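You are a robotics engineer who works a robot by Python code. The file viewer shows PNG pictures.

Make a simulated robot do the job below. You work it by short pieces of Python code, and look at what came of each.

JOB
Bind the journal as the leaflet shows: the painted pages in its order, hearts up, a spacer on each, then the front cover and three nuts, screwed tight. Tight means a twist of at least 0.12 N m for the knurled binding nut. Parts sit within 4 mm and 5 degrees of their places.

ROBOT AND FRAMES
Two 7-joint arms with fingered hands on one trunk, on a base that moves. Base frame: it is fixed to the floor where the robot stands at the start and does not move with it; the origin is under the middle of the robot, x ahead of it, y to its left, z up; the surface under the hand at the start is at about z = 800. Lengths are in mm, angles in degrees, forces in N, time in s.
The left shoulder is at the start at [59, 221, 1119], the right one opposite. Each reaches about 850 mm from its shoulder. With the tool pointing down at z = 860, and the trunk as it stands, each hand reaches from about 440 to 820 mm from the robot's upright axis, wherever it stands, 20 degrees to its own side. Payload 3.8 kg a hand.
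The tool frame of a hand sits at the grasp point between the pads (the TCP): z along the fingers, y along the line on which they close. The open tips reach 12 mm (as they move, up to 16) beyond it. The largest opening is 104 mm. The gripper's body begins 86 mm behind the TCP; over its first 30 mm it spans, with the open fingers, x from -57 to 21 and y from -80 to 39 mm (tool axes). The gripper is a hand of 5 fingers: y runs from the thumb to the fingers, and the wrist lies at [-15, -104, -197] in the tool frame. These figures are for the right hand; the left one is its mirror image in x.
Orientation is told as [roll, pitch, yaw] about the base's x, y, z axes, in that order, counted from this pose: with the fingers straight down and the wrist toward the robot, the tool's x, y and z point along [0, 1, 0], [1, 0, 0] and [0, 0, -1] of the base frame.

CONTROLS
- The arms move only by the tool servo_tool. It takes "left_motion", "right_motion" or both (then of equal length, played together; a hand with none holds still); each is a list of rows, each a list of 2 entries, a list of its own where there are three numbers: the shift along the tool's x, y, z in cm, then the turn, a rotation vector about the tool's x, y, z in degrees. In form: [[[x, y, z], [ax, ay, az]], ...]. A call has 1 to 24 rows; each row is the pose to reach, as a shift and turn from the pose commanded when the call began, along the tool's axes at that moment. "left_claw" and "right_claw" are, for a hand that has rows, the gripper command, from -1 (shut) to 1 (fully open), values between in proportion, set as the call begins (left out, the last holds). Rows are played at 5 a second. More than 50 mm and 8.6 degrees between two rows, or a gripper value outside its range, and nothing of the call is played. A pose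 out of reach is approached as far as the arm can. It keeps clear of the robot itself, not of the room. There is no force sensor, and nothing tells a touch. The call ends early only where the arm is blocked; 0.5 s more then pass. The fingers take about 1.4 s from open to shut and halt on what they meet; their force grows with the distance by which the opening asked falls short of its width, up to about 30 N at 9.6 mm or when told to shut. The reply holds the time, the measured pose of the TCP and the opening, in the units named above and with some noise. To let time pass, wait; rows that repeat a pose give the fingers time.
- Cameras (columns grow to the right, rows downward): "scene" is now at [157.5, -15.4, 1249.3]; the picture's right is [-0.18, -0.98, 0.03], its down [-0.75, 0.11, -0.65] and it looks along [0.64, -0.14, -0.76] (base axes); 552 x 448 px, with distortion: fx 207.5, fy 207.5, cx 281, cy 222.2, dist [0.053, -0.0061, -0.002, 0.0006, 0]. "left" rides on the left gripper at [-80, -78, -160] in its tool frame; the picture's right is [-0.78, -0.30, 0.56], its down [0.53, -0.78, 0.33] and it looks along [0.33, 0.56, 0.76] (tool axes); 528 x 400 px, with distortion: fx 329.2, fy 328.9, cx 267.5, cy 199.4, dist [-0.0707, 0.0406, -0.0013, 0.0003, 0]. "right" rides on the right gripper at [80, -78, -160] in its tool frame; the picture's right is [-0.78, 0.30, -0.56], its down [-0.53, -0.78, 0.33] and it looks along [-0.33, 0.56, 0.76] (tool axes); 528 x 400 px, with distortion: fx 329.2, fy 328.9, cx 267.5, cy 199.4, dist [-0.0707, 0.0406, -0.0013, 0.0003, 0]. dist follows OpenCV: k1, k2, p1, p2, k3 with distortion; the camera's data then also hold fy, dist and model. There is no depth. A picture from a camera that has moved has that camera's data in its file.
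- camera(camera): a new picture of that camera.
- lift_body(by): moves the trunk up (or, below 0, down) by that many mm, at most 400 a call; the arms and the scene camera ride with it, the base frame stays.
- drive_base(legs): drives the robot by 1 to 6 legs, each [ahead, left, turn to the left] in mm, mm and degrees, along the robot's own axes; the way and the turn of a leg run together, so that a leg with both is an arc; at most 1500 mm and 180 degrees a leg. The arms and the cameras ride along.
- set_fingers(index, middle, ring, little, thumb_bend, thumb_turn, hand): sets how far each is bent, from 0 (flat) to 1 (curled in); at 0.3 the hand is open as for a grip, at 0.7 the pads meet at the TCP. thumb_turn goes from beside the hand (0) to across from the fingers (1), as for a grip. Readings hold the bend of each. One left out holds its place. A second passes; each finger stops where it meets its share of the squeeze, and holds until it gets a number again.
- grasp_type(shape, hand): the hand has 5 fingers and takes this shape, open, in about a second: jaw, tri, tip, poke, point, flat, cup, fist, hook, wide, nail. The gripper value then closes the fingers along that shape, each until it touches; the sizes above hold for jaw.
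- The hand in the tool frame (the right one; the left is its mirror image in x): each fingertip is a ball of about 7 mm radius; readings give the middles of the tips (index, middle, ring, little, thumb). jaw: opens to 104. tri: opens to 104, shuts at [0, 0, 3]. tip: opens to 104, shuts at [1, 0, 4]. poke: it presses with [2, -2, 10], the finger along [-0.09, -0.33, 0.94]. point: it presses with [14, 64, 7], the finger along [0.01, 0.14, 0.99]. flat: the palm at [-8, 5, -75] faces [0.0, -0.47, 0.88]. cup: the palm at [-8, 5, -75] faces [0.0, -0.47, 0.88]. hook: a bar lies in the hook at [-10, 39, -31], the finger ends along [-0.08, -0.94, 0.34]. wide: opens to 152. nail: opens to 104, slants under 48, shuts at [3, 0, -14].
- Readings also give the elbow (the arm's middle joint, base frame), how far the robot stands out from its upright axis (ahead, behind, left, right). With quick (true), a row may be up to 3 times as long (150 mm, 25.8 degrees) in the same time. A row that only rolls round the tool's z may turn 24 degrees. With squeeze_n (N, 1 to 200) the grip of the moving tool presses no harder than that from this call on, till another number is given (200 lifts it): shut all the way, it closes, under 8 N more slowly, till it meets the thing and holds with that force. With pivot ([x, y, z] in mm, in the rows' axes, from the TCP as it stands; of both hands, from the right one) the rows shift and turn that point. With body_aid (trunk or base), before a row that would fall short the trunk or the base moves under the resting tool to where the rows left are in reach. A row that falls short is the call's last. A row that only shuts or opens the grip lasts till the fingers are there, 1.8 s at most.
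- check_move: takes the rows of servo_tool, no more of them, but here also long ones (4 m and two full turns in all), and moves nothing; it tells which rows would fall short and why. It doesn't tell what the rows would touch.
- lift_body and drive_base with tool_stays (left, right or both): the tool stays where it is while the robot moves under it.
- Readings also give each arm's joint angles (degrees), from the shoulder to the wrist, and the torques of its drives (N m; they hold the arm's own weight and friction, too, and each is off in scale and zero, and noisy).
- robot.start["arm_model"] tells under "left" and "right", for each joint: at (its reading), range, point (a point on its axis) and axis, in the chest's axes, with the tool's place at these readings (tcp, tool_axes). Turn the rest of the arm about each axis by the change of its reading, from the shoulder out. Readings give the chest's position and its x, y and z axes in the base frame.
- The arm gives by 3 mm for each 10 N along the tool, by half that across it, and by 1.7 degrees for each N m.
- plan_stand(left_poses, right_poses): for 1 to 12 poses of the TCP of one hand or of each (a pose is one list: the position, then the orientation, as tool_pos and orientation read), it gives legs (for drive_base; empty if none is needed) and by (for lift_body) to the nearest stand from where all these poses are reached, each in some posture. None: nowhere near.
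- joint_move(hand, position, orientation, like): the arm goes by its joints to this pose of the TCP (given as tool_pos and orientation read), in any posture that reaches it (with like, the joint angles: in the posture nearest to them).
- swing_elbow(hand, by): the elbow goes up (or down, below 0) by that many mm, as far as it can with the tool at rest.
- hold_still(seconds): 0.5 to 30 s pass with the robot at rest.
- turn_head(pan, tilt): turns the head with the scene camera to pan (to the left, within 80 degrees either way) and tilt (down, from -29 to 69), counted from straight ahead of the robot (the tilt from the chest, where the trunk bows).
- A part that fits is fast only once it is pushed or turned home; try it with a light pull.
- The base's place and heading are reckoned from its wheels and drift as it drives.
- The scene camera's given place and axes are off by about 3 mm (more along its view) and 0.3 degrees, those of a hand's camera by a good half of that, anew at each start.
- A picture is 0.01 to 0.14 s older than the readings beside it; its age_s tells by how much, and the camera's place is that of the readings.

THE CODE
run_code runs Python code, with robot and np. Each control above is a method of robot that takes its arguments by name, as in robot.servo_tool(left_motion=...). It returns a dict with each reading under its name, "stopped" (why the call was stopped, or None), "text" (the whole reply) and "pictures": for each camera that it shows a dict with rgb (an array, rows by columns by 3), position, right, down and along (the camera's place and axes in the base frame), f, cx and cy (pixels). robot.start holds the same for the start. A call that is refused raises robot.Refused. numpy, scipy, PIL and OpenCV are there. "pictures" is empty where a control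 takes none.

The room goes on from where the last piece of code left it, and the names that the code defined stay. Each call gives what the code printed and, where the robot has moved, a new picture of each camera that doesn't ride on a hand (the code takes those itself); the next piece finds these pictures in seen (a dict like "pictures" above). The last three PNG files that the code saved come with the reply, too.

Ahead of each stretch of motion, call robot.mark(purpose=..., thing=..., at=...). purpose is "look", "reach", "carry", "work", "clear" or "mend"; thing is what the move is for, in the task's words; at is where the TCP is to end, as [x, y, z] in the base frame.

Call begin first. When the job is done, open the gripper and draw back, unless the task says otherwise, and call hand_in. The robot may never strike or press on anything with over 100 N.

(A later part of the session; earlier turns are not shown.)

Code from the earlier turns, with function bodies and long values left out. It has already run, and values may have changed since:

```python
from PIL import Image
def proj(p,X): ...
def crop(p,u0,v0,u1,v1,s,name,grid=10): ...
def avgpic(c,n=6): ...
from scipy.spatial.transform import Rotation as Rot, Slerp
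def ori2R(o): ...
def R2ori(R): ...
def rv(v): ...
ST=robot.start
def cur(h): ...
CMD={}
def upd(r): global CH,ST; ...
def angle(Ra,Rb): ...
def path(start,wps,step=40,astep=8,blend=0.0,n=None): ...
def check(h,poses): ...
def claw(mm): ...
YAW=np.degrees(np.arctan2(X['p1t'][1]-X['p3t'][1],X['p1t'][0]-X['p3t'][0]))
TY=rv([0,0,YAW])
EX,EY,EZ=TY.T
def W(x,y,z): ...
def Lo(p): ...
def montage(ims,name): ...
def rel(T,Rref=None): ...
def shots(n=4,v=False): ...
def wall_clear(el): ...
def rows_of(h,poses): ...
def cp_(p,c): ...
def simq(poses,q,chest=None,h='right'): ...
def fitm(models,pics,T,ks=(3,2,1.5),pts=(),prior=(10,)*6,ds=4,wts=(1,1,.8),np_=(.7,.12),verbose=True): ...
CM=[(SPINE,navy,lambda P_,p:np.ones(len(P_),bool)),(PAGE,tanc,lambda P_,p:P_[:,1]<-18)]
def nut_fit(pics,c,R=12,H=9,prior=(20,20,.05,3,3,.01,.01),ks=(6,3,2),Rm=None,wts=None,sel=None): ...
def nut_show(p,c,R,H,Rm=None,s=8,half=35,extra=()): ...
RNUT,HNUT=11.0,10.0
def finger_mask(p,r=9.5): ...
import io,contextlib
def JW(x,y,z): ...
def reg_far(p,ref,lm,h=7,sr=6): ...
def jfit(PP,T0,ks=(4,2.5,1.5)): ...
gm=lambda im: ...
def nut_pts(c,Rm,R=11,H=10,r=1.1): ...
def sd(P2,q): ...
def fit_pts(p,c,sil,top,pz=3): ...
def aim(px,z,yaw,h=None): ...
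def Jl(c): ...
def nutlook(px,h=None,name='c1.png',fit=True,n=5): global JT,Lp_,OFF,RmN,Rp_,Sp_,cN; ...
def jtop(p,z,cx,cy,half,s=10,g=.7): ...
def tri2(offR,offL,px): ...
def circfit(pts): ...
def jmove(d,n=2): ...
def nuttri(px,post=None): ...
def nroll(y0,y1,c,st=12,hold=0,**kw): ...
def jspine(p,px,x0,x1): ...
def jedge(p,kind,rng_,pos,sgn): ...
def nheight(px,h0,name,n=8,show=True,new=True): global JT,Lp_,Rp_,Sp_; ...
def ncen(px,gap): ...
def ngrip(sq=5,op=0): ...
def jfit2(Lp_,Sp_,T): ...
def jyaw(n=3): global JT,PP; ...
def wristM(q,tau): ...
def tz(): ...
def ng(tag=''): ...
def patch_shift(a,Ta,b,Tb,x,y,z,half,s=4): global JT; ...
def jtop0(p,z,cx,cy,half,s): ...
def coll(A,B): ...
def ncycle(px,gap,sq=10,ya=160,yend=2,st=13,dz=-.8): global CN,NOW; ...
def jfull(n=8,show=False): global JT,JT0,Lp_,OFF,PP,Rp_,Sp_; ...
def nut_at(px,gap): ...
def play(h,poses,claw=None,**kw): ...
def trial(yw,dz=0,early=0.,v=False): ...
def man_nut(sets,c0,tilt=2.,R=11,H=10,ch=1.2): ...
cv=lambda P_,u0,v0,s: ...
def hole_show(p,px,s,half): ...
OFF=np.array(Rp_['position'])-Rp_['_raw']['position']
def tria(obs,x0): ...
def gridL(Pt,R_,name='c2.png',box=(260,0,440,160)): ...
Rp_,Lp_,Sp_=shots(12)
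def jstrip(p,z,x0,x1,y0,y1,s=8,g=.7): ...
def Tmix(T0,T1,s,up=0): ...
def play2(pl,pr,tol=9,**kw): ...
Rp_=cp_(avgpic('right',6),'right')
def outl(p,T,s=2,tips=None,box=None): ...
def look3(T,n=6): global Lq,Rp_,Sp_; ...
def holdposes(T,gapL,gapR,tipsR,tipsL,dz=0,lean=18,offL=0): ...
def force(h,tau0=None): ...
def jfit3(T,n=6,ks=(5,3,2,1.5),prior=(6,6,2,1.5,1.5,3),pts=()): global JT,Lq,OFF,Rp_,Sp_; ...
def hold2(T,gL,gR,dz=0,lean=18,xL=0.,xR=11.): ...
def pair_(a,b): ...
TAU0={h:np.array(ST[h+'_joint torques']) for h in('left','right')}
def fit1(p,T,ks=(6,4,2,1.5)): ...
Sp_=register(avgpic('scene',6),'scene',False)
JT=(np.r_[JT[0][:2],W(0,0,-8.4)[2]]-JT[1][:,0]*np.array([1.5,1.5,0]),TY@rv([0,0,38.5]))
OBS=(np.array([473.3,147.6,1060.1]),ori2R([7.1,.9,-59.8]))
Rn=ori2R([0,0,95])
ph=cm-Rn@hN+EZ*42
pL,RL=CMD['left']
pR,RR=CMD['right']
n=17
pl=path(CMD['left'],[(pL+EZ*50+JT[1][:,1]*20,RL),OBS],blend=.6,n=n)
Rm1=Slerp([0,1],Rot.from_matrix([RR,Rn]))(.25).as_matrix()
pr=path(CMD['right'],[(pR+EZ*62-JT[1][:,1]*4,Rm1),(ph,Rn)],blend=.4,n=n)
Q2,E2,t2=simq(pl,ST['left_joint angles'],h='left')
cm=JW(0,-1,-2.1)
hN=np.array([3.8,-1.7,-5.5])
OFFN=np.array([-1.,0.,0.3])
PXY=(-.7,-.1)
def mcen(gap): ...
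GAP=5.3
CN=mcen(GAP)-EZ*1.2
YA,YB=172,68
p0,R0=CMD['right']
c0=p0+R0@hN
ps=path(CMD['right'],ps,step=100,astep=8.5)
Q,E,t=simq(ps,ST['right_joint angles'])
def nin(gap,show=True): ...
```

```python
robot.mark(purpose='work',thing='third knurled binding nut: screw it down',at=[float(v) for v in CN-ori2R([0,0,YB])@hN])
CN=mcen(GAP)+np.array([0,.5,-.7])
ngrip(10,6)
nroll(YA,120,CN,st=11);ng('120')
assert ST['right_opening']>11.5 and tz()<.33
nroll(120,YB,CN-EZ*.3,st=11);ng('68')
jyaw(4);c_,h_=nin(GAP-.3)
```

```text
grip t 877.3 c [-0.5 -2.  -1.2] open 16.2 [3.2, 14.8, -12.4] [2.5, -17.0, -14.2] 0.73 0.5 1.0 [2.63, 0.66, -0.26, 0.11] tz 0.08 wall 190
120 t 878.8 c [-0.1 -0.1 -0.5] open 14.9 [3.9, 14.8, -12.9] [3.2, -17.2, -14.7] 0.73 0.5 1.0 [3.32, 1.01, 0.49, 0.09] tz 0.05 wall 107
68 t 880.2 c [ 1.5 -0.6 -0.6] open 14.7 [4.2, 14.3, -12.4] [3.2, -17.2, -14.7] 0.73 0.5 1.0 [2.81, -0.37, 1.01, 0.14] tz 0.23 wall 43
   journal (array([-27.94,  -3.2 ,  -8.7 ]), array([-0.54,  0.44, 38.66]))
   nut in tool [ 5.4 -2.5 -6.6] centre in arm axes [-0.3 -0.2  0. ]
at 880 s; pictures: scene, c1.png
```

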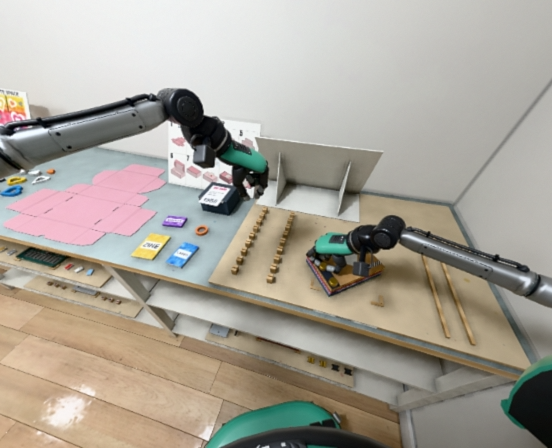

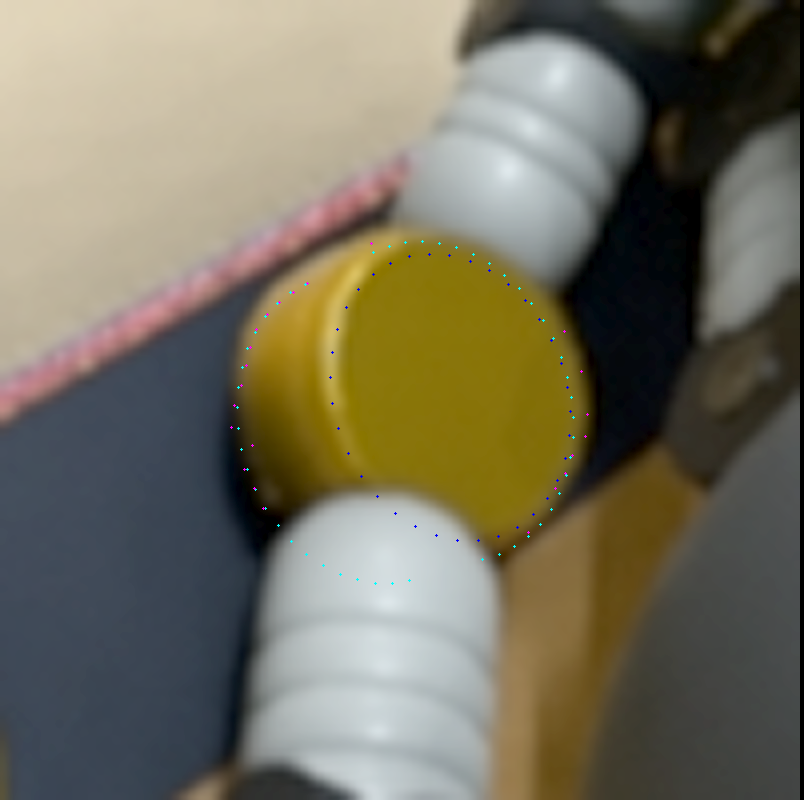

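```python
TURN=104;HL=[]
def mheight():
    global Rp_,Lp_,Sp_,OFF,JT
    Rp_,Lp_,Sp_=shots(4)
    with contextlib.redirect_stdout(io.StringIO()): T=fitm(CM,[Rp_,Lp_,Sp_],JT,ks=(4,2.5,1.5),np_=(2.,.25),prior=(4,4,.1,.05,.05,2))
    JT=T;OFF=np.array(Rp_['position'])-Rp_['_raw']['position'];print('   journal',rel(T));c=nut_at(0,GAP);HL.append((TURN,round(float(Jl(c)[2]),2)));return c
def mstroke(parts=2,sq=10,ya=166,yb=68,lim=.36):
    global CN,TURN,GAP
    y=R2ori(CMD['right'][1])[2];CN=mcen(max(GAP,3.2))+np.array([0,.5,-.7])
    nroll(y,ya,CN+[.3,.8,.3],st=16,hold=1,claw=claw(34),squeeze_n=200)
    p0,R_=CMD['right'];play('right',[(p0,R_)],claw=claw(6),squeeze_n=sq);t0=tz();assert ST['right_opening']>12,ST['right_opening']
    ys=np.linspace(ya,yb,parts+1)
    for a,b in zip(ys[:-1],ys[1:]):
        s=(ya-b)/(ya-yb);nroll(a,b,CN+[-.9*s*s,.3*s,-.3*s],st=12.5);TURN+=a-b;T=ST['right_fingertips']
        print('  yaw %d turn %d open %.1f dx %.1f tz %.2f (%.2f) wall %d'%(b,TURN,ST['right_opening'],T[0][0]-T[4][0],tz(),t0,wall_clear(np.array(ST['right_elbow']))),(cur('right')[0]+cur('right')[1]@hN-CN).round(1))
        if ST['right_opening']<11.5 or (tz()>lim and T[0][0]-T[4][0]>3): return False
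    GAP-=(ya-yb)/360;return wall_clear(np.array(ST['right_elbow']))>34
mheight()
for k in range(3):
    ok=mstroke(1 if k else 2)
    if not ok: break
mheight();print(HL,ST['time'])
montage([gm(nut_show(Rp_,mcen(GAP)+OFFN,11,10,s=8,half=45)),gm(nut_show(Lp_,mcen(GAP)+OFFN,11,10,s=9,half=40))],'c1.png')
```

```text
journal (array([-27.92,  -3.22,  -8.7 ]), array([-0.53,  0.45, 38.65]))
   nut [-0.48 -0.25 -1.84] in tool [ 5.6 -2.4 -8.7]
  yaw 117 turn 153 open 16.0 dx 0.1 tz 0.10 (0.19) wall 104 [ 1.6 -1.4 -0.4]
  yaw 68 turn 202 open 15.8 dx 0.1 tz 0.10 (0.19) wall 45 [-0.2  0.  -1.9]
  yaw 68 turn 300 open 15.9 dx 0.3 tz 0.24 (0.16) wall 44 [-2.  -1.  -1.1]
  yaw 68 turn 398 open 14.5 dx 0.0 tz 0.17 (0.18) wall 43 [ 0.3 -1.2 -0.4]
   journal (array([-28.04,  -2.95,  -8.7 ]), array([-0.53,  0.45, 38.49]))
   nut [-0.66 -0.33 -3.26] in tool [ 3.9 -0.9 -7.4]
[(104, -1.84), (np.float64(398.0), -3.26)] 899.5
at 900 s; pictures: scene, c1.png
```

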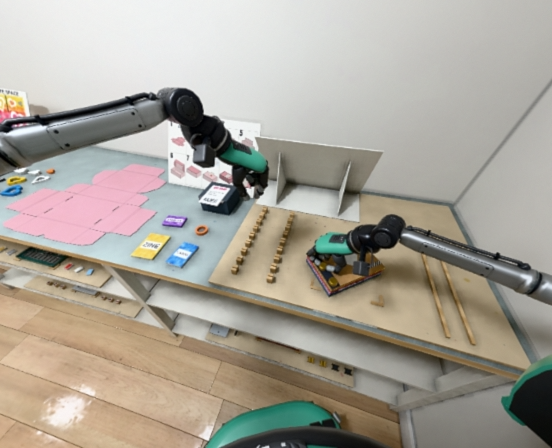

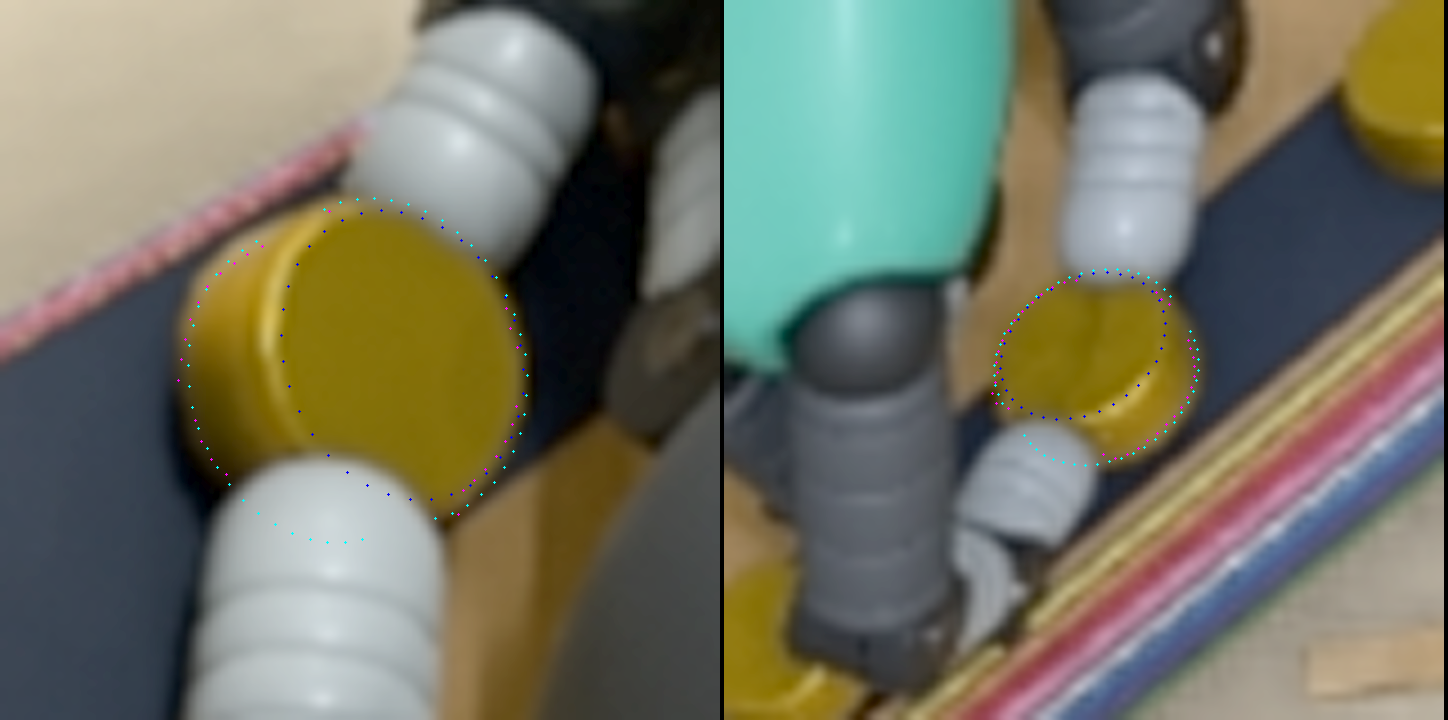

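```python
for k in range(4):
    ok=mstroke(1 if k<3 else 2)
    if not ok: break
mheight();print(HL,ST['time'],GAP);nut_at(-50,1)
montage([gm(nut_show(Rp_,mcen(GAP)+OFFN,11,10,s=8,half=45)),gm(nut_show(Lp_,mcen(GAP)+OFFN,11,10,s=9,half=40))],'c1.png')
```

```text
yaw 68 turn 496 open 15.1 dx 1.1 tz 0.29 (0.11) wall 46 [ 0.2 -1.6 -1.4]
  yaw 68 turn 594 open 15.3 dx -0.2 tz 0.17 (0.18) wall 42 [-0.1 -1.  -0.1]
  yaw 68 turn 692 open 15.8 dx -0.1 tz 0.10 (0.06) wall 46 [ 0.7 -1.  -0.2]
  yaw 117 turn 741 open 15.0 dx 0.0 tz 0.20 (0.10) wall 101 [ 1.2 -3.3 -0.6]
  yaw 68 turn 790 open 15.0 dx -0.2 tz 0.18 (0.10) wall 44 [-0.1 -1.2 -0.5]
   journal (array([-29.45,  -2.37,  -8.71]), array([-0.52,  0.45, 38.44]))
   nut [-0.89 -0.24 -3.99] in tool [ 5.4 -1.5 -7.8]
[(104, -1.84), (np.float64(398.0), -3.26), (np.float64(790.0), -3.99)] 926.0 3.394444444444445
   nut [-50.6   -0.2   -5.98] in tool [ 33.3 -42.6  -6.6]
at 926 s; pictures: scene, c1.png
```

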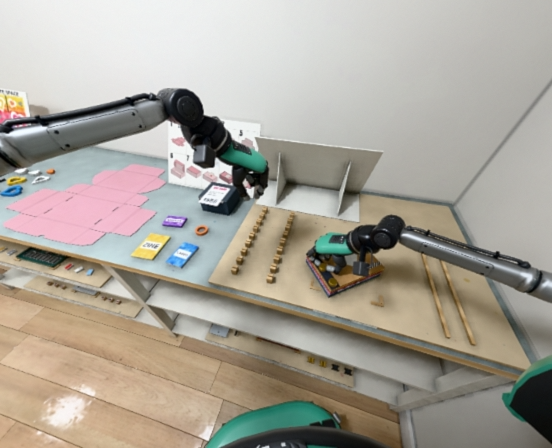

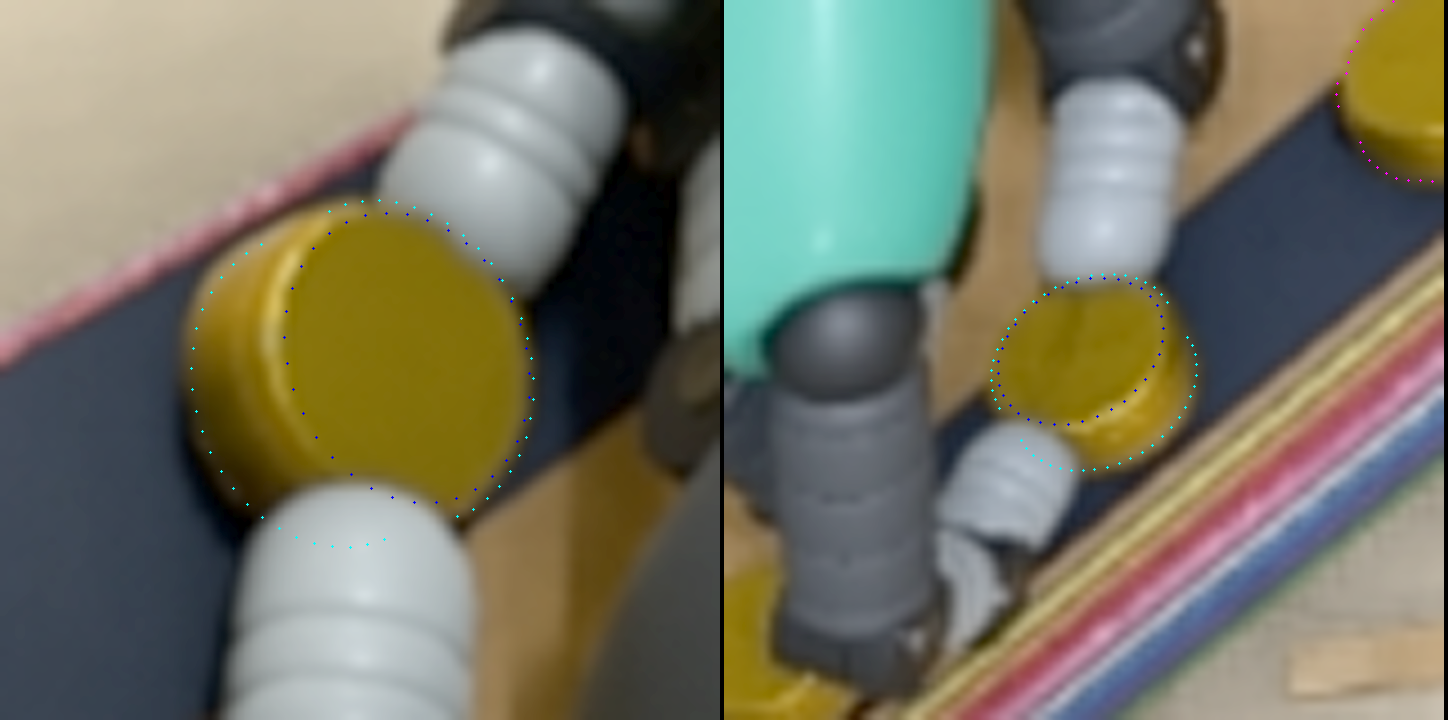

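```python
hN=np.array([3.3,-1.7,-5.5]);PXY=(-.8,-.2)
for k in range(3):
    ok=mstroke(1 if k==0 else 2)
    if not ok: break
mheight();print(HL,ST['time'],GAP);nut_at(-50,1)
montage([gm(nut_show(Rp_,mcen(GAP)+OFFN,11,10,s=8,half=45)),gm(nut_show(Lp_,mcen(GAP)+OFFN,11,10,s=9,half=40))],'c1.png')
```

```text
yaw 68 turn 888 open 16.5 dx 1.7 tz 0.27 (0.12) wall 43 [ 0.7 -1.  -0.8]
  yaw 117 turn 937 open 14.1 dx 0.3 tz 0.06 (0.11) wall 99 [ 0.7 -1.  -1.3]
  yaw 68 turn 986 open 14.2 dx 0.4 tz 0.20 (0.11) wall 43 [-0.  -0.5 -1. ]
  yaw 117 turn 1035 open 16.4 dx 0.1 tz 0.19 (0.10) wall 101 [1.2 0.6 0.3]
  yaw 68 turn 1084 open 16.3 dx 0.6 tz 0.24 (0.10) wall 43 [-1.3  0.2 -0.1]
   journal (array([-29.48,  -2.38,  -8.71]), array([-0.52,  0.45, 38.41]))
   nut [-0.79 -0.31 -4.93] in tool [ 2.8 -2.8 -6.7]
[(104, -1.84), (np.float64(398.0), -3.26), (np.float64(790.0), -3.99), (np.float64(1084.0), -4.93)] 945.7 2.5777777777777784
   nut [-50.58  -0.26  -6.15] in tool [ 30.8 -43.9  -6. ]
at 946 s; pictures: scene, c1.png
```

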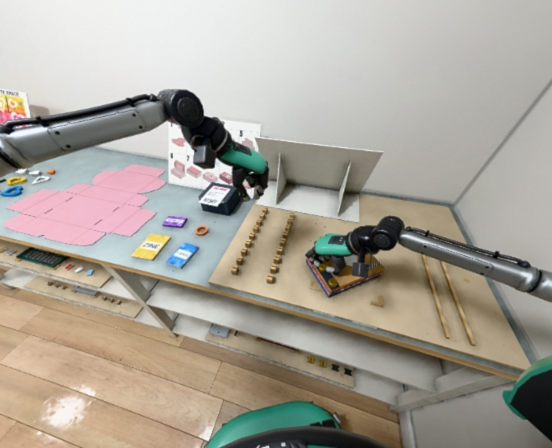

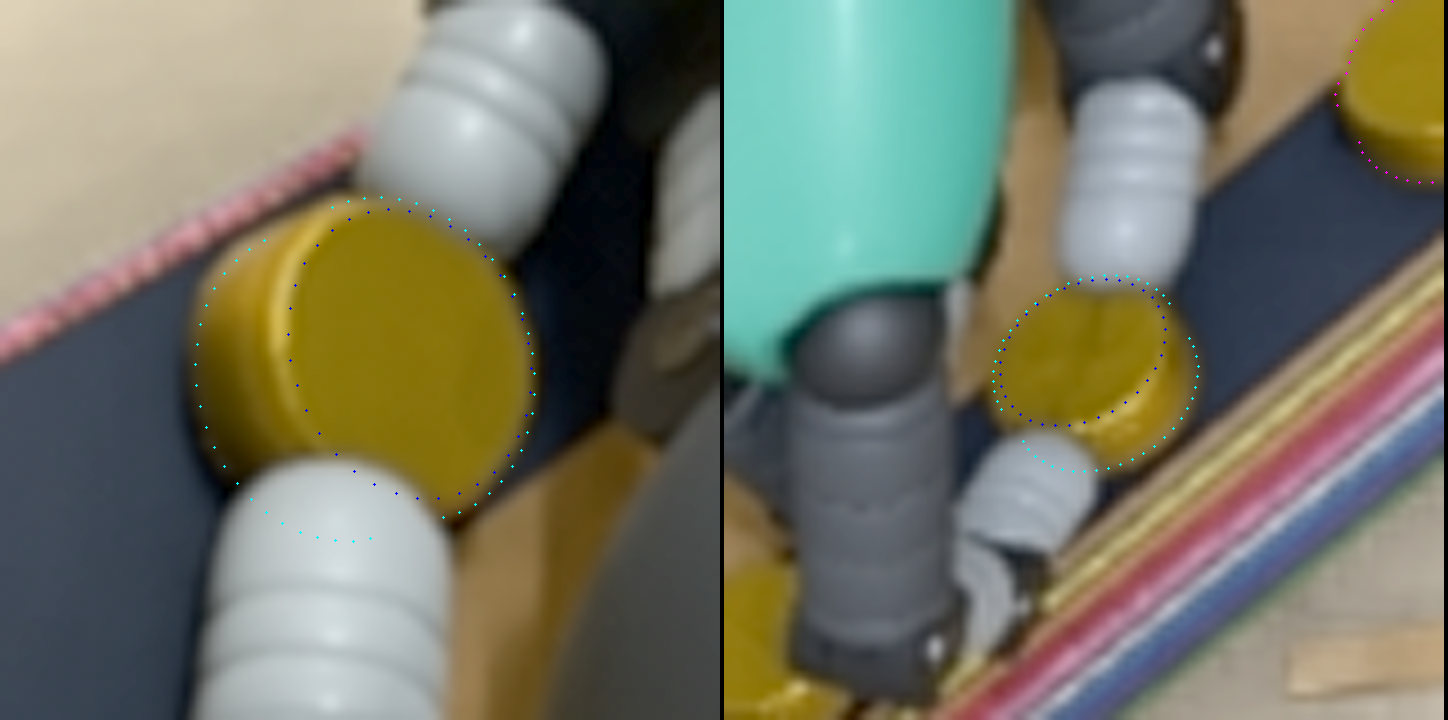

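```python
def mstroke2(parts=6,sq=18,ya=166,yb=68):
    global CN,TURN,GAP
    y=R2ori(CMD['right'][1])[2];CN=mcen(max(GAP,2.3))+np.array([0,.5,-.7])
    nroll(y,ya,CN+[.3,.8,.8],st=16,hold=1,claw=claw(34),squeeze_n=200)
    p0,R_=CMD['right'];play('right',[(p0,R_)],claw=claw(6),squeeze_n=sq);t0=tz();T=ST['right_fingertips'];d0=T[0][0]-T[4][0];assert ST['right_opening']>12,ST['right_opening']
    ys=np.linspace(ya,yb,parts+1);print(' grip tz %.2f dx %.1f'%(t0,d0))
    for a,b in zip(ys[:-1],ys[1:]):
        s=(ya-b)/(ya-yb);nroll(a,b,CN+[-.9*s*s,.3*s,0],st=12.5);TURN+=a-b;T=ST['right_fingertips'];dx=T[0][0]-T[4][0]
        print('  yaw %d turn %d open %.1f dx %.1f tz %.2f wall %d'%(b,TURN,ST['right_opening'],dx,tz(),wall_clear(np.array(ST['right_elbow']))),(cur('right')[0]+cur('right')[1]@hN-CN).round(1))
        if ST['right_opening']<11.5 or tz()>.33 or dx>3.2 or (tz()>.27 and dx>2.2): return False
    GAP-=(ya-yb)/360;return wall_clear(np.array(ST['right_elbow']))>34
for parts in (3,5):
    ok=mstroke2(parts)
    if not ok: break
mheight();print(HL,ST['time'],GAP)
```

```text
grip tz 0.09 dx 0.5
  yaw 133 turn 1116 open 15.6 dx 1.4 tz 0.14 wall 126 [ 1.2 -0.4 -0.1]
  yaw 100 turn 1149 open 15.7 dx 1.4 tz 0.16 wall 79 [ 1.2 -0.7  0.8]
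  yaw 68 turn 1182 open 15.2 dx 1.4 tz 0.22 wall 44 [ 0.5 -2.2  1.4]
 grip tz 0.16 dx 0.5
  yaw 146 turn 1201 open 14.9 dx 0.5 tz 0.19 wall 147 [ 0.2 -0.1  0.3]
  yaw 126 turn 1221 open 14.8 dx 0.5 tz 0.09 wall 115 [ 1.1 -2.4  0.3]
  yaw 107 turn 1240 open 14.9 dx -0.8 tz 0.02 wall 84 [ 1.3 -1.4  1. ]
  yaw 87 turn 1260 open 14.9 dx -0.8 tz 0.14 wall 60 [ 1.3 -0.4 -0.3]
  yaw 68 turn 1279 open 14.9 dx -0.8 tz 0.21 wall 44 [ 0.7 -0.5 -0.2]
   journal (array([-28.5 ,  -2.67,  -8.71]), array([-0.51,  0.44, 38.14]))
   nut [-0.71 -0.29 -5.47] in tool [ 3.7 -2.4 -7.8]
[(104, -1.84), (np.float64(398.0), -3.26), (np.float64(790.0), -3.99), (np.float64(1084.0), -4.93), (np.float64(1279.9999999999998), -5.47)] 962.0 2.033333333333334
at 962 s; pictures: scene
```

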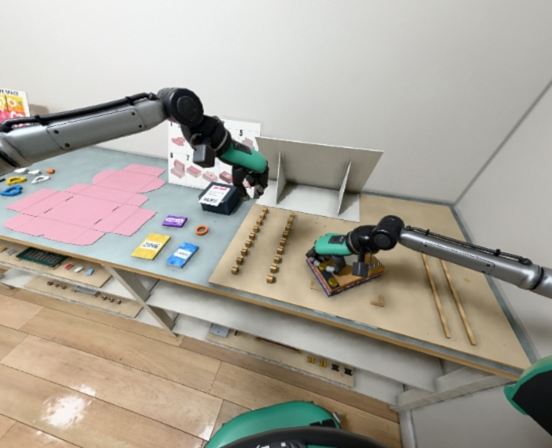

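```python
for parts in (6,6):
    ok=mstroke2(parts)
    if not ok: break
mheight();print(HL,ST['time'],GAP,ok)
montage([gm(nut_show(Rp_,mcen(GAP-.5)+OFFN,11,10,s=8,half=45)),gm(nut_show(Lp_,mcen(GAP-.5)+OFFN,11,10,s=9,half=40))],'c1.png')
```

```text
grip tz 0.19 dx 0.5
  yaw 149 turn 1296 open 15.7 dx 0.5 tz 0.17 wall 152 [-0.5 -1.   0.8]
  yaw 133 turn 1312 open 15.6 dx 0.5 tz 0.16 wall 126 [ 0.5 -0.   0.9]
  yaw 117 turn 1328 open 15.3 dx 0.5 tz 0.07 wall 99 [ 0.  -1.2  1.5]
  yaw 100 turn 1345 open 15.3 dx 0.5 tz 0.14 wall 70 [ 0.3 -0.4  1.1]
  yaw 84 turn 1361 open 15.3 dx 1.0 tz 0.28 wall 55 [ 0.  -0.2  1.6]
  yaw 68 turn 1377 open 15.2 dx 3.5 tz 0.30 wall 45 [-0.1  0.   0.9]
   journal (array([-27.82,  -2.96,  -8.72]), array([-0.51,  0.44, 38.01]))
   nut [-0.54 -0.3  -5.96] in tool [ 3.8 -2.2 -5.6]
[(104, -1.84), (np.float64(398.0), -3.26), (np.float64(790.0), -3.99), (np.float64(1084.0), -4.93), (np.float64(1279.9999999999998), -5.47), (np.float64(1377.9999999999993), -5.96)] 971.1 2.033333333333334 False
at 971 s; pictures: scene, c1.png
```

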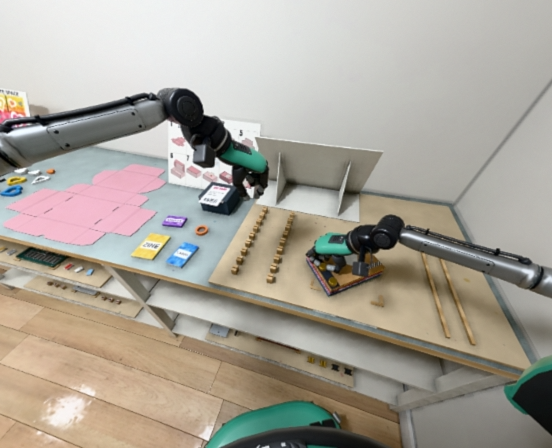

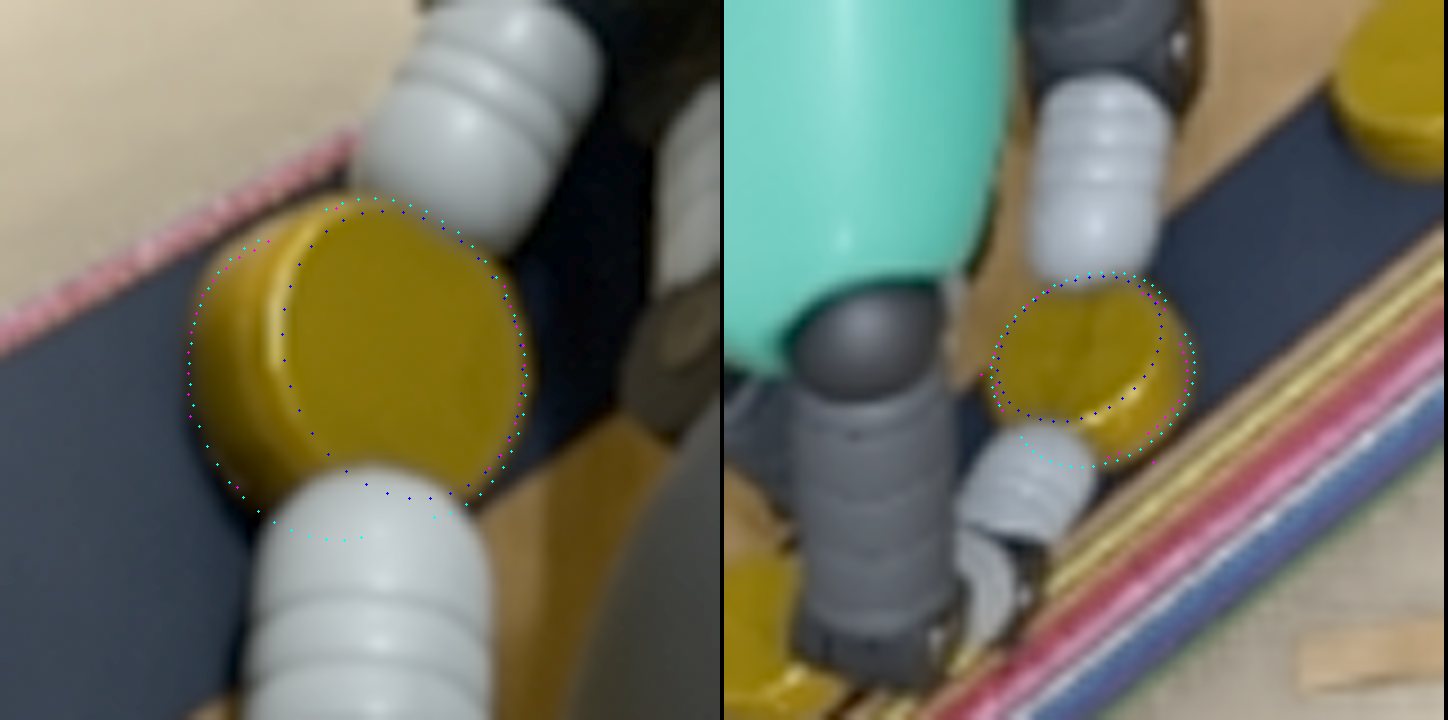

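```python
GAP=1.2;CN=mcen(GAP)+np.array([0,.3,-.6]);ya=140
nroll(68,ya,CN+[.0,.5,0],st=16,hold=1,claw=claw(34),squeeze_n=200);c_,h_=nin(GAP,False)
robot.mark(purpose='work',thing='third knurled binding nut: screw it tight',at=[float(v) for v in CN-ori2R([0,0,120])@hN])
ngrip(200,6);t0=tz();y=ya
for st in (7,7,6,6,6):
    nroll(y,y-st,CN,st=12);y-=st;ng('yaw %d'%y);T=ST['right_fingertips']
    if ST['right_opening']<11.5 or (tz()-t0>.24 and T[0][0]-T[4][0]>4): break
jyaw(4);c_,h_=nin(GAP)
```

```text
nut in tool [ 2.1  0.9 -6.3] centre in arm axes [-0.2  1.9  0. ]
 grip t 974.9 c [-0.2 -0.5 -1.3] open 11.9 [2.4, 12.4, -13.8] [3.1, -14.7, -16.3] 0.74 0.5 1.0 [2.67, 0.62, -0.11, 0.14] tz 0.09 wall 138
yaw 133 t 975.6 c [ 1.2 -1.  -1.6] open 10.8 [2.8, 12.6, -12.8] [2.1, -15.1, -15.5] 0.74 0.5 1.0 [2.38, 0.62, -0.07, 0.1] tz 0.05 wall 124
   journal (array([-27.32,  -3.85,  -8.69]), array([-0.54,  0.44, 38.17]))
   nut in tool [ 3.8 -0.2 -7.7] centre in arm axes [-0.6  1.   0. ]
at 976 s; pictures: scene, c1.png
```

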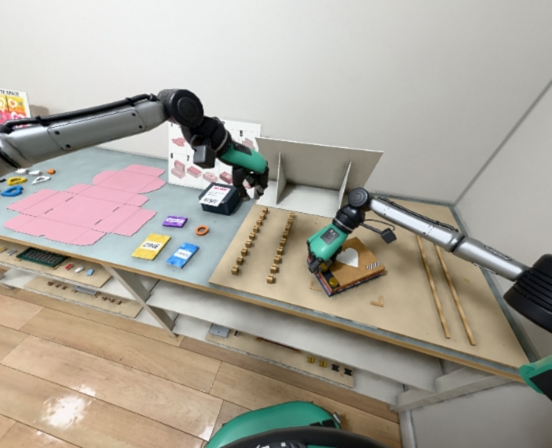

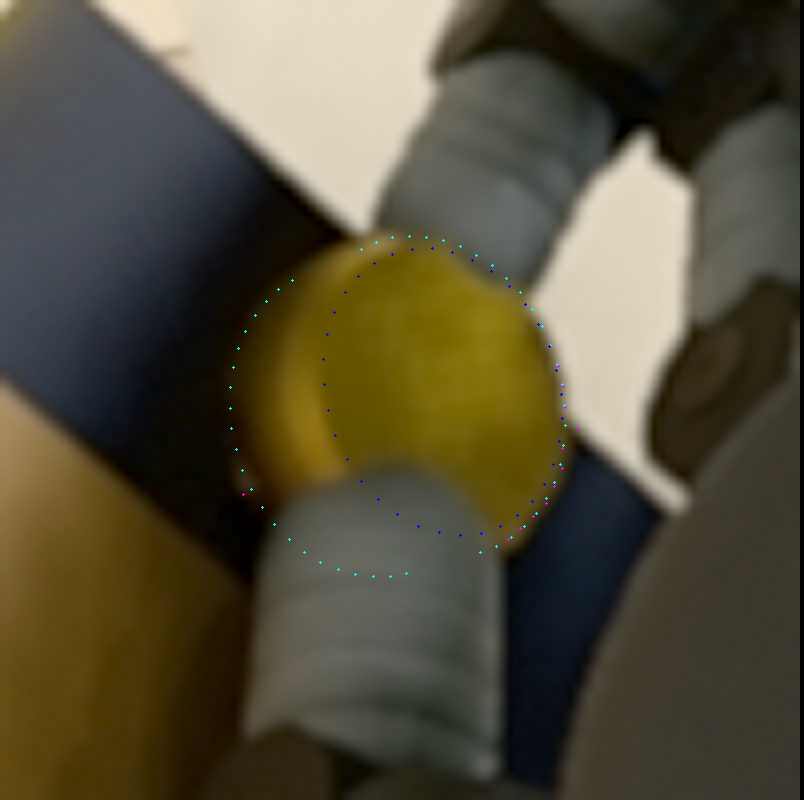

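```python
Rp_,Lp_,Sp_=shots(8);u,v=proj(Lp_,mcen(GAP)+EZ*5).astype(int)
crop(dict(Lp_,rgb=gm(Lp_['rgb'])),u-35,v-35,u+35,v+35,13,'c2.png');crop(dict(Rp_,rgb=gm(gm(Rp_['rgb']))),225,220,305,300,12,'c1.png');u,v=proj(Sp_,mcen(GAP)+EZ*5).astype(int);crop(dict(Sp_,rgb=gm(Sp_['rgb'])),u-20,v-20,u+20,v+20,22,'c3.png')
```

```text
at 976 s; pictures: c2.png, c1.png, c3.png
```

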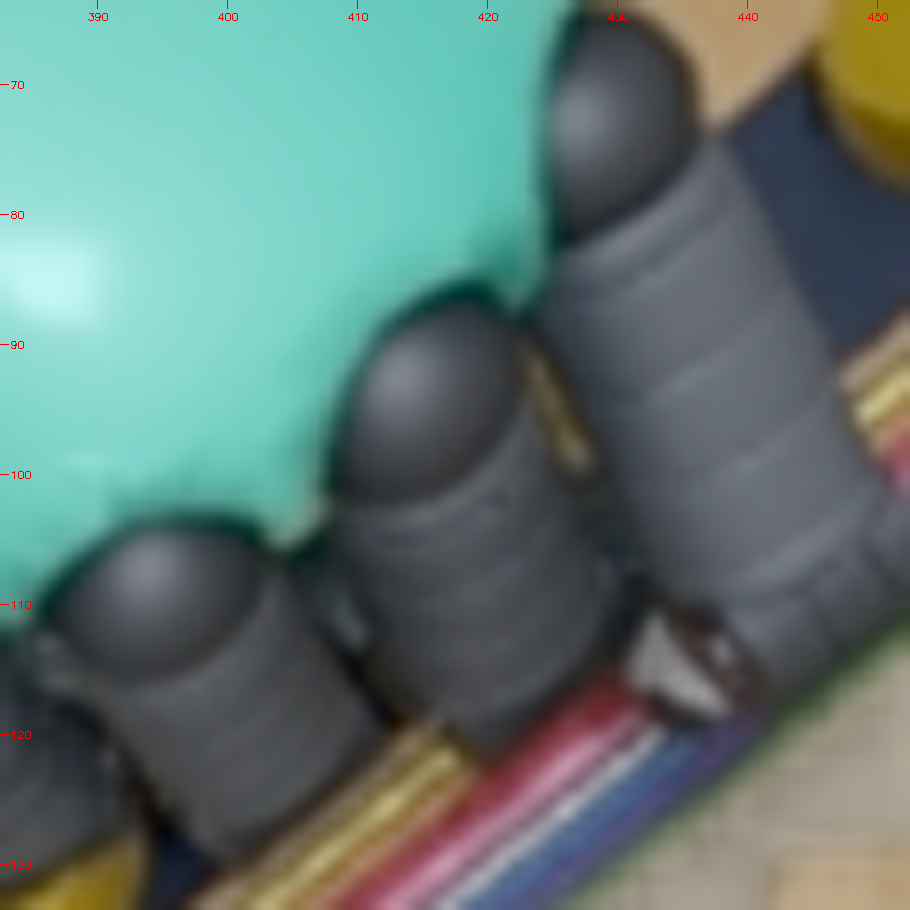

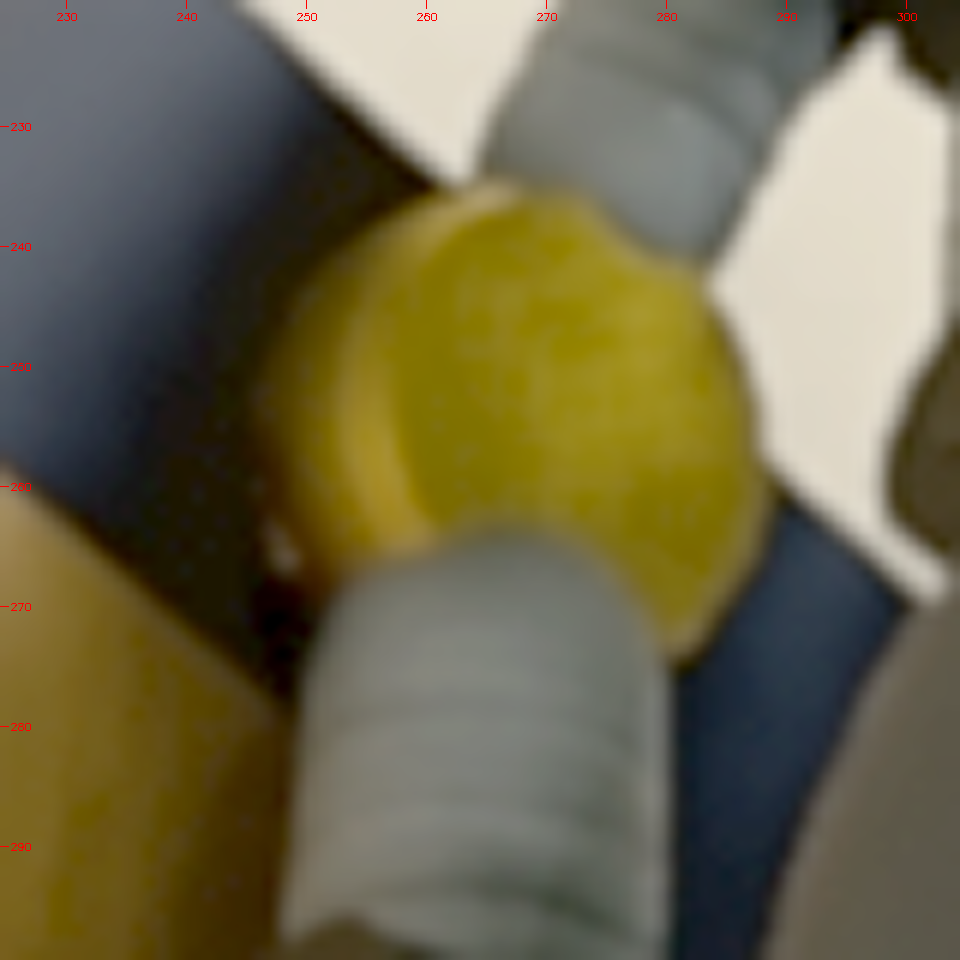

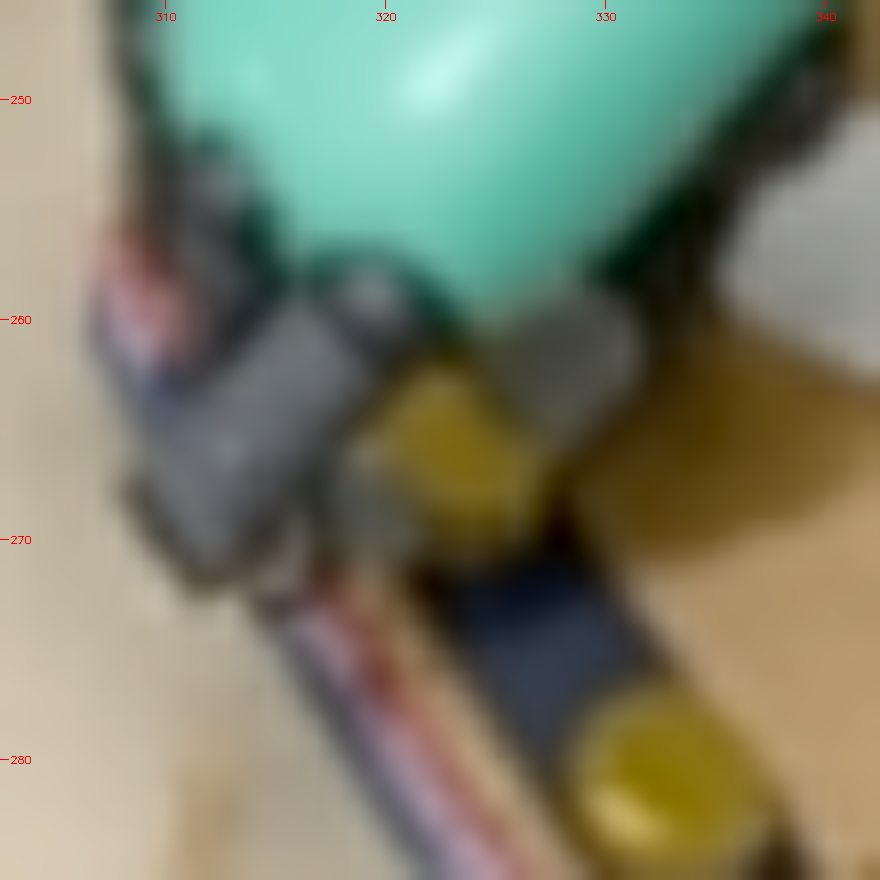

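```python
for st in (7,7,7,7,7):
    nroll(y,y-st,CN,st=12);y-=st;ng('yaw %d'%y);T=ST['right_fingertips']
    if ST['right_opening']<9 or (tz()-t0>.24 and T[0][0]-T[4][0]>3) or T[0][0]-T[4][0]>5.5: break
jyaw(4);c_,h_=nin(GAP)
```

```text
yaw 126 t 976.2 c [ 0.2  0.6 -1.2] open 10.7 [2.8, 12.6, -12.8] [2.1, -15.1, -15.5] 0.74 0.5 1.0 [2.29, 0.36, 0.22, 0.16] tz 0.18 wall 116
yaw 119 t 976.7 c [-0.4  0.3 -1.1] open 10.7 [2.8, 12.6, -12.8] [0.0, -14.0, -15.2] 0.74 0.5 1.0 [2.28, 0.48, 0.12, 0.27] tz 0.27 wall 102
yaw 112 t 977.4 c [-0.2  0.6 -1.2] open 10.7 [2.8, 12.6, -12.8] [0.0, -14.0, -15.2] 0.74 0.5 1.0 [1.29, 0.14, 0.49, 0.22] tz 0.31 wall 93
yaw 105 t 977.9 c [-0.3 -0.9 -0.9] open 10.7 [3.9, 12.2, -12.7] [0.5, -15.2, -15.1] 0.74 0.5 1.0 [2.06, 0.44, 0.57, 0.37] tz 0.44 wall 81
   journal (array([-27.31,  -3.88,  -8.68]), array([-0.55,  0.44, 38.2 ]))
   nut in tool [ 2.6 -1.9 -7. ] centre in arm axes [-0.   0.4  0. ]
at 978 s; pictures: scene, c1.png
```

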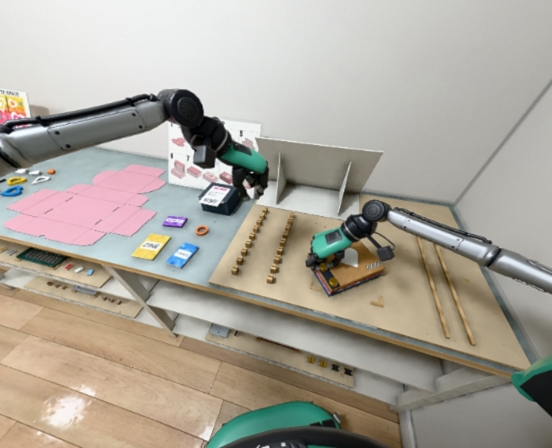

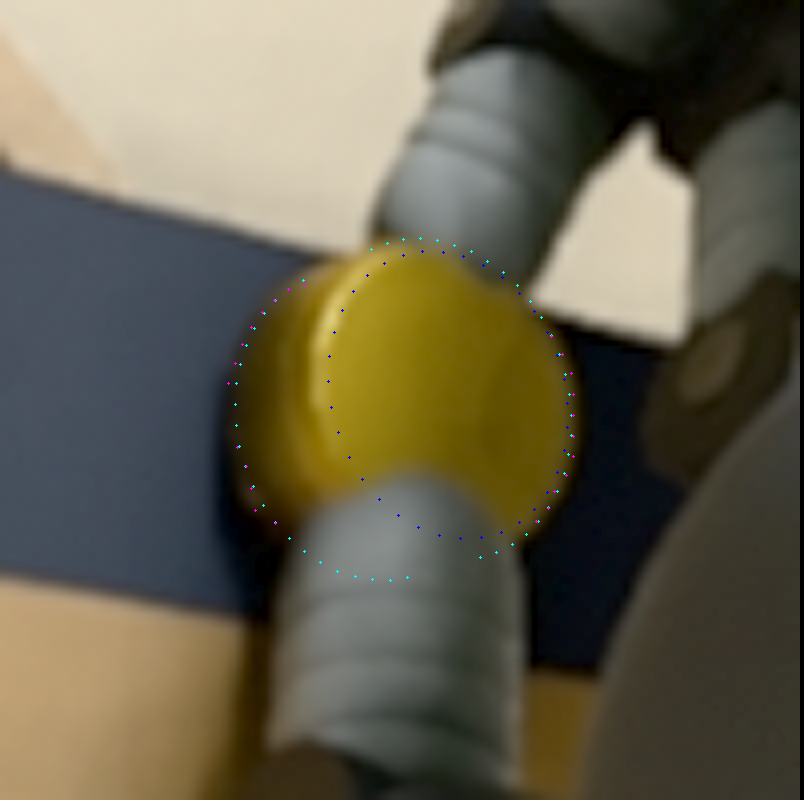

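```python
ZB=-53.9;HB=-8.5-ZB    # cover centre above the underside
def jpose(N,th,h):
    R=TY@rv([0,0,th])@rv([np.degrees(np.arcsin(h/167.5)),0,0]);return W(N[0],N[1],ZB+h)+R@np.array([0,0,HB]),R
N0=Lo(JT[0])[:2];th0=rel(JT)[1][2];T00=jpose(N0,th0,0)
pc=CMD['right'][0]+CMD['right'][1]@hN;GRIP=(pc-T00[0])@T00[1];RELY=R2ori(CMD['right'][1])[2]-(th0+YAW);print(N0,th0,GRIP,RELY)
def hpose(N,th,h,tw=0.,dz=0.):
    t,R=jpose(N,th,h);Rh=R@ori2R([0,0,RELY+tw]);return t+R@GRIP+EZ*dz-Rh@hN,Rh
TAU0['right']=np.array(ST['right_joint torques'])
def jcheck(T,show=True):
    global JT
    JT=T;jfull(5);jfull(5)
    c=[Lo(JT[0]+JT[1]@np.array([x,y,-HB])).round(1).tolist() for x,y in((-65,12.5),(65,12.5),(65,-167.5),(-65,-167.5))];print('   bottom corners',c)
    if show: Image.fromarray(outl(Rp_,JT)).save('c1.png');Image.fromarray(outl(Lp_,JT,5,box=(290,0,490,190))).save('c2.png');Image.fromarray(outl(Sp_,JT,6,box=(270,200,430,330))).save('c3.png')
robot.mark(purpose='mend',thing='the journal: lift its spine by the middle nut and turn it back into its corner blocks',at=[float(v) for v in hpose((0,0),0,0)[0]])
ey=np.array([-np.sin(np.radians(th0)),np.cos(np.radians(th0))])
ps=[hpose(N0+ey*d,th0,h,tw,dz) for d,h,tw,dz in((0,0,7,1),(1,3,8,2),(2,8,8,2.5),(3,13,8,2.5))]
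Q,E,t=simq(ps,ST['right_joint angles']);print(t);assert min(wall_clear(e) for e in E)>34
play('right',ps);ng('lifted');print(force('right').round(1))
jcheck(jpose(N0+ey*3,th0,13))
```

```text
[-27.31  -3.88] 38.2 [0.39 0.55 1.59] 71.58154046035716
wall 88 table 214 err 0.0 min|j6| 67 margin [110, 79, 93, 48, 60, 46, 100] maxdq 2
lifted t 979.1 c [ 2.3 -1.7 14.1] open 10.8 [3.2, 11.0, -13.6] [4.7, -14.5, -15.3] 0.74 0.5 1.0 [3.64, 1.82, 0.21, 0.38] tz 0.23 wall 87
[-4.2  2.6  3.9]
   journal (array([-26.77,  -5.09,   6.41]), array([ 4.52,  1.55, 32.06])) off [ 0.7  1.3 -0.3] n 43 mad 0.11;  n 55 mad 0.07;  n 85 mad 0.15; cam [
   journal (array([-28.56,  -6.67,   6.9 ]), array([ 4.67,  1.68, 32.88])) off [-0.5  0.6  0.7] n 45 mad 0.07;  n 55 mad 0.09;  n 85 mad 0.16; cam [
   bottom corners [[-92.2, -28.4, -36.9], [17.0, 42.2, -37.6], [114.3, -108.4, -52.9], [5.2, -179.0, -52.3]]
at 984 s; pictures: scene, c1.png, c2.png, c3.png
```

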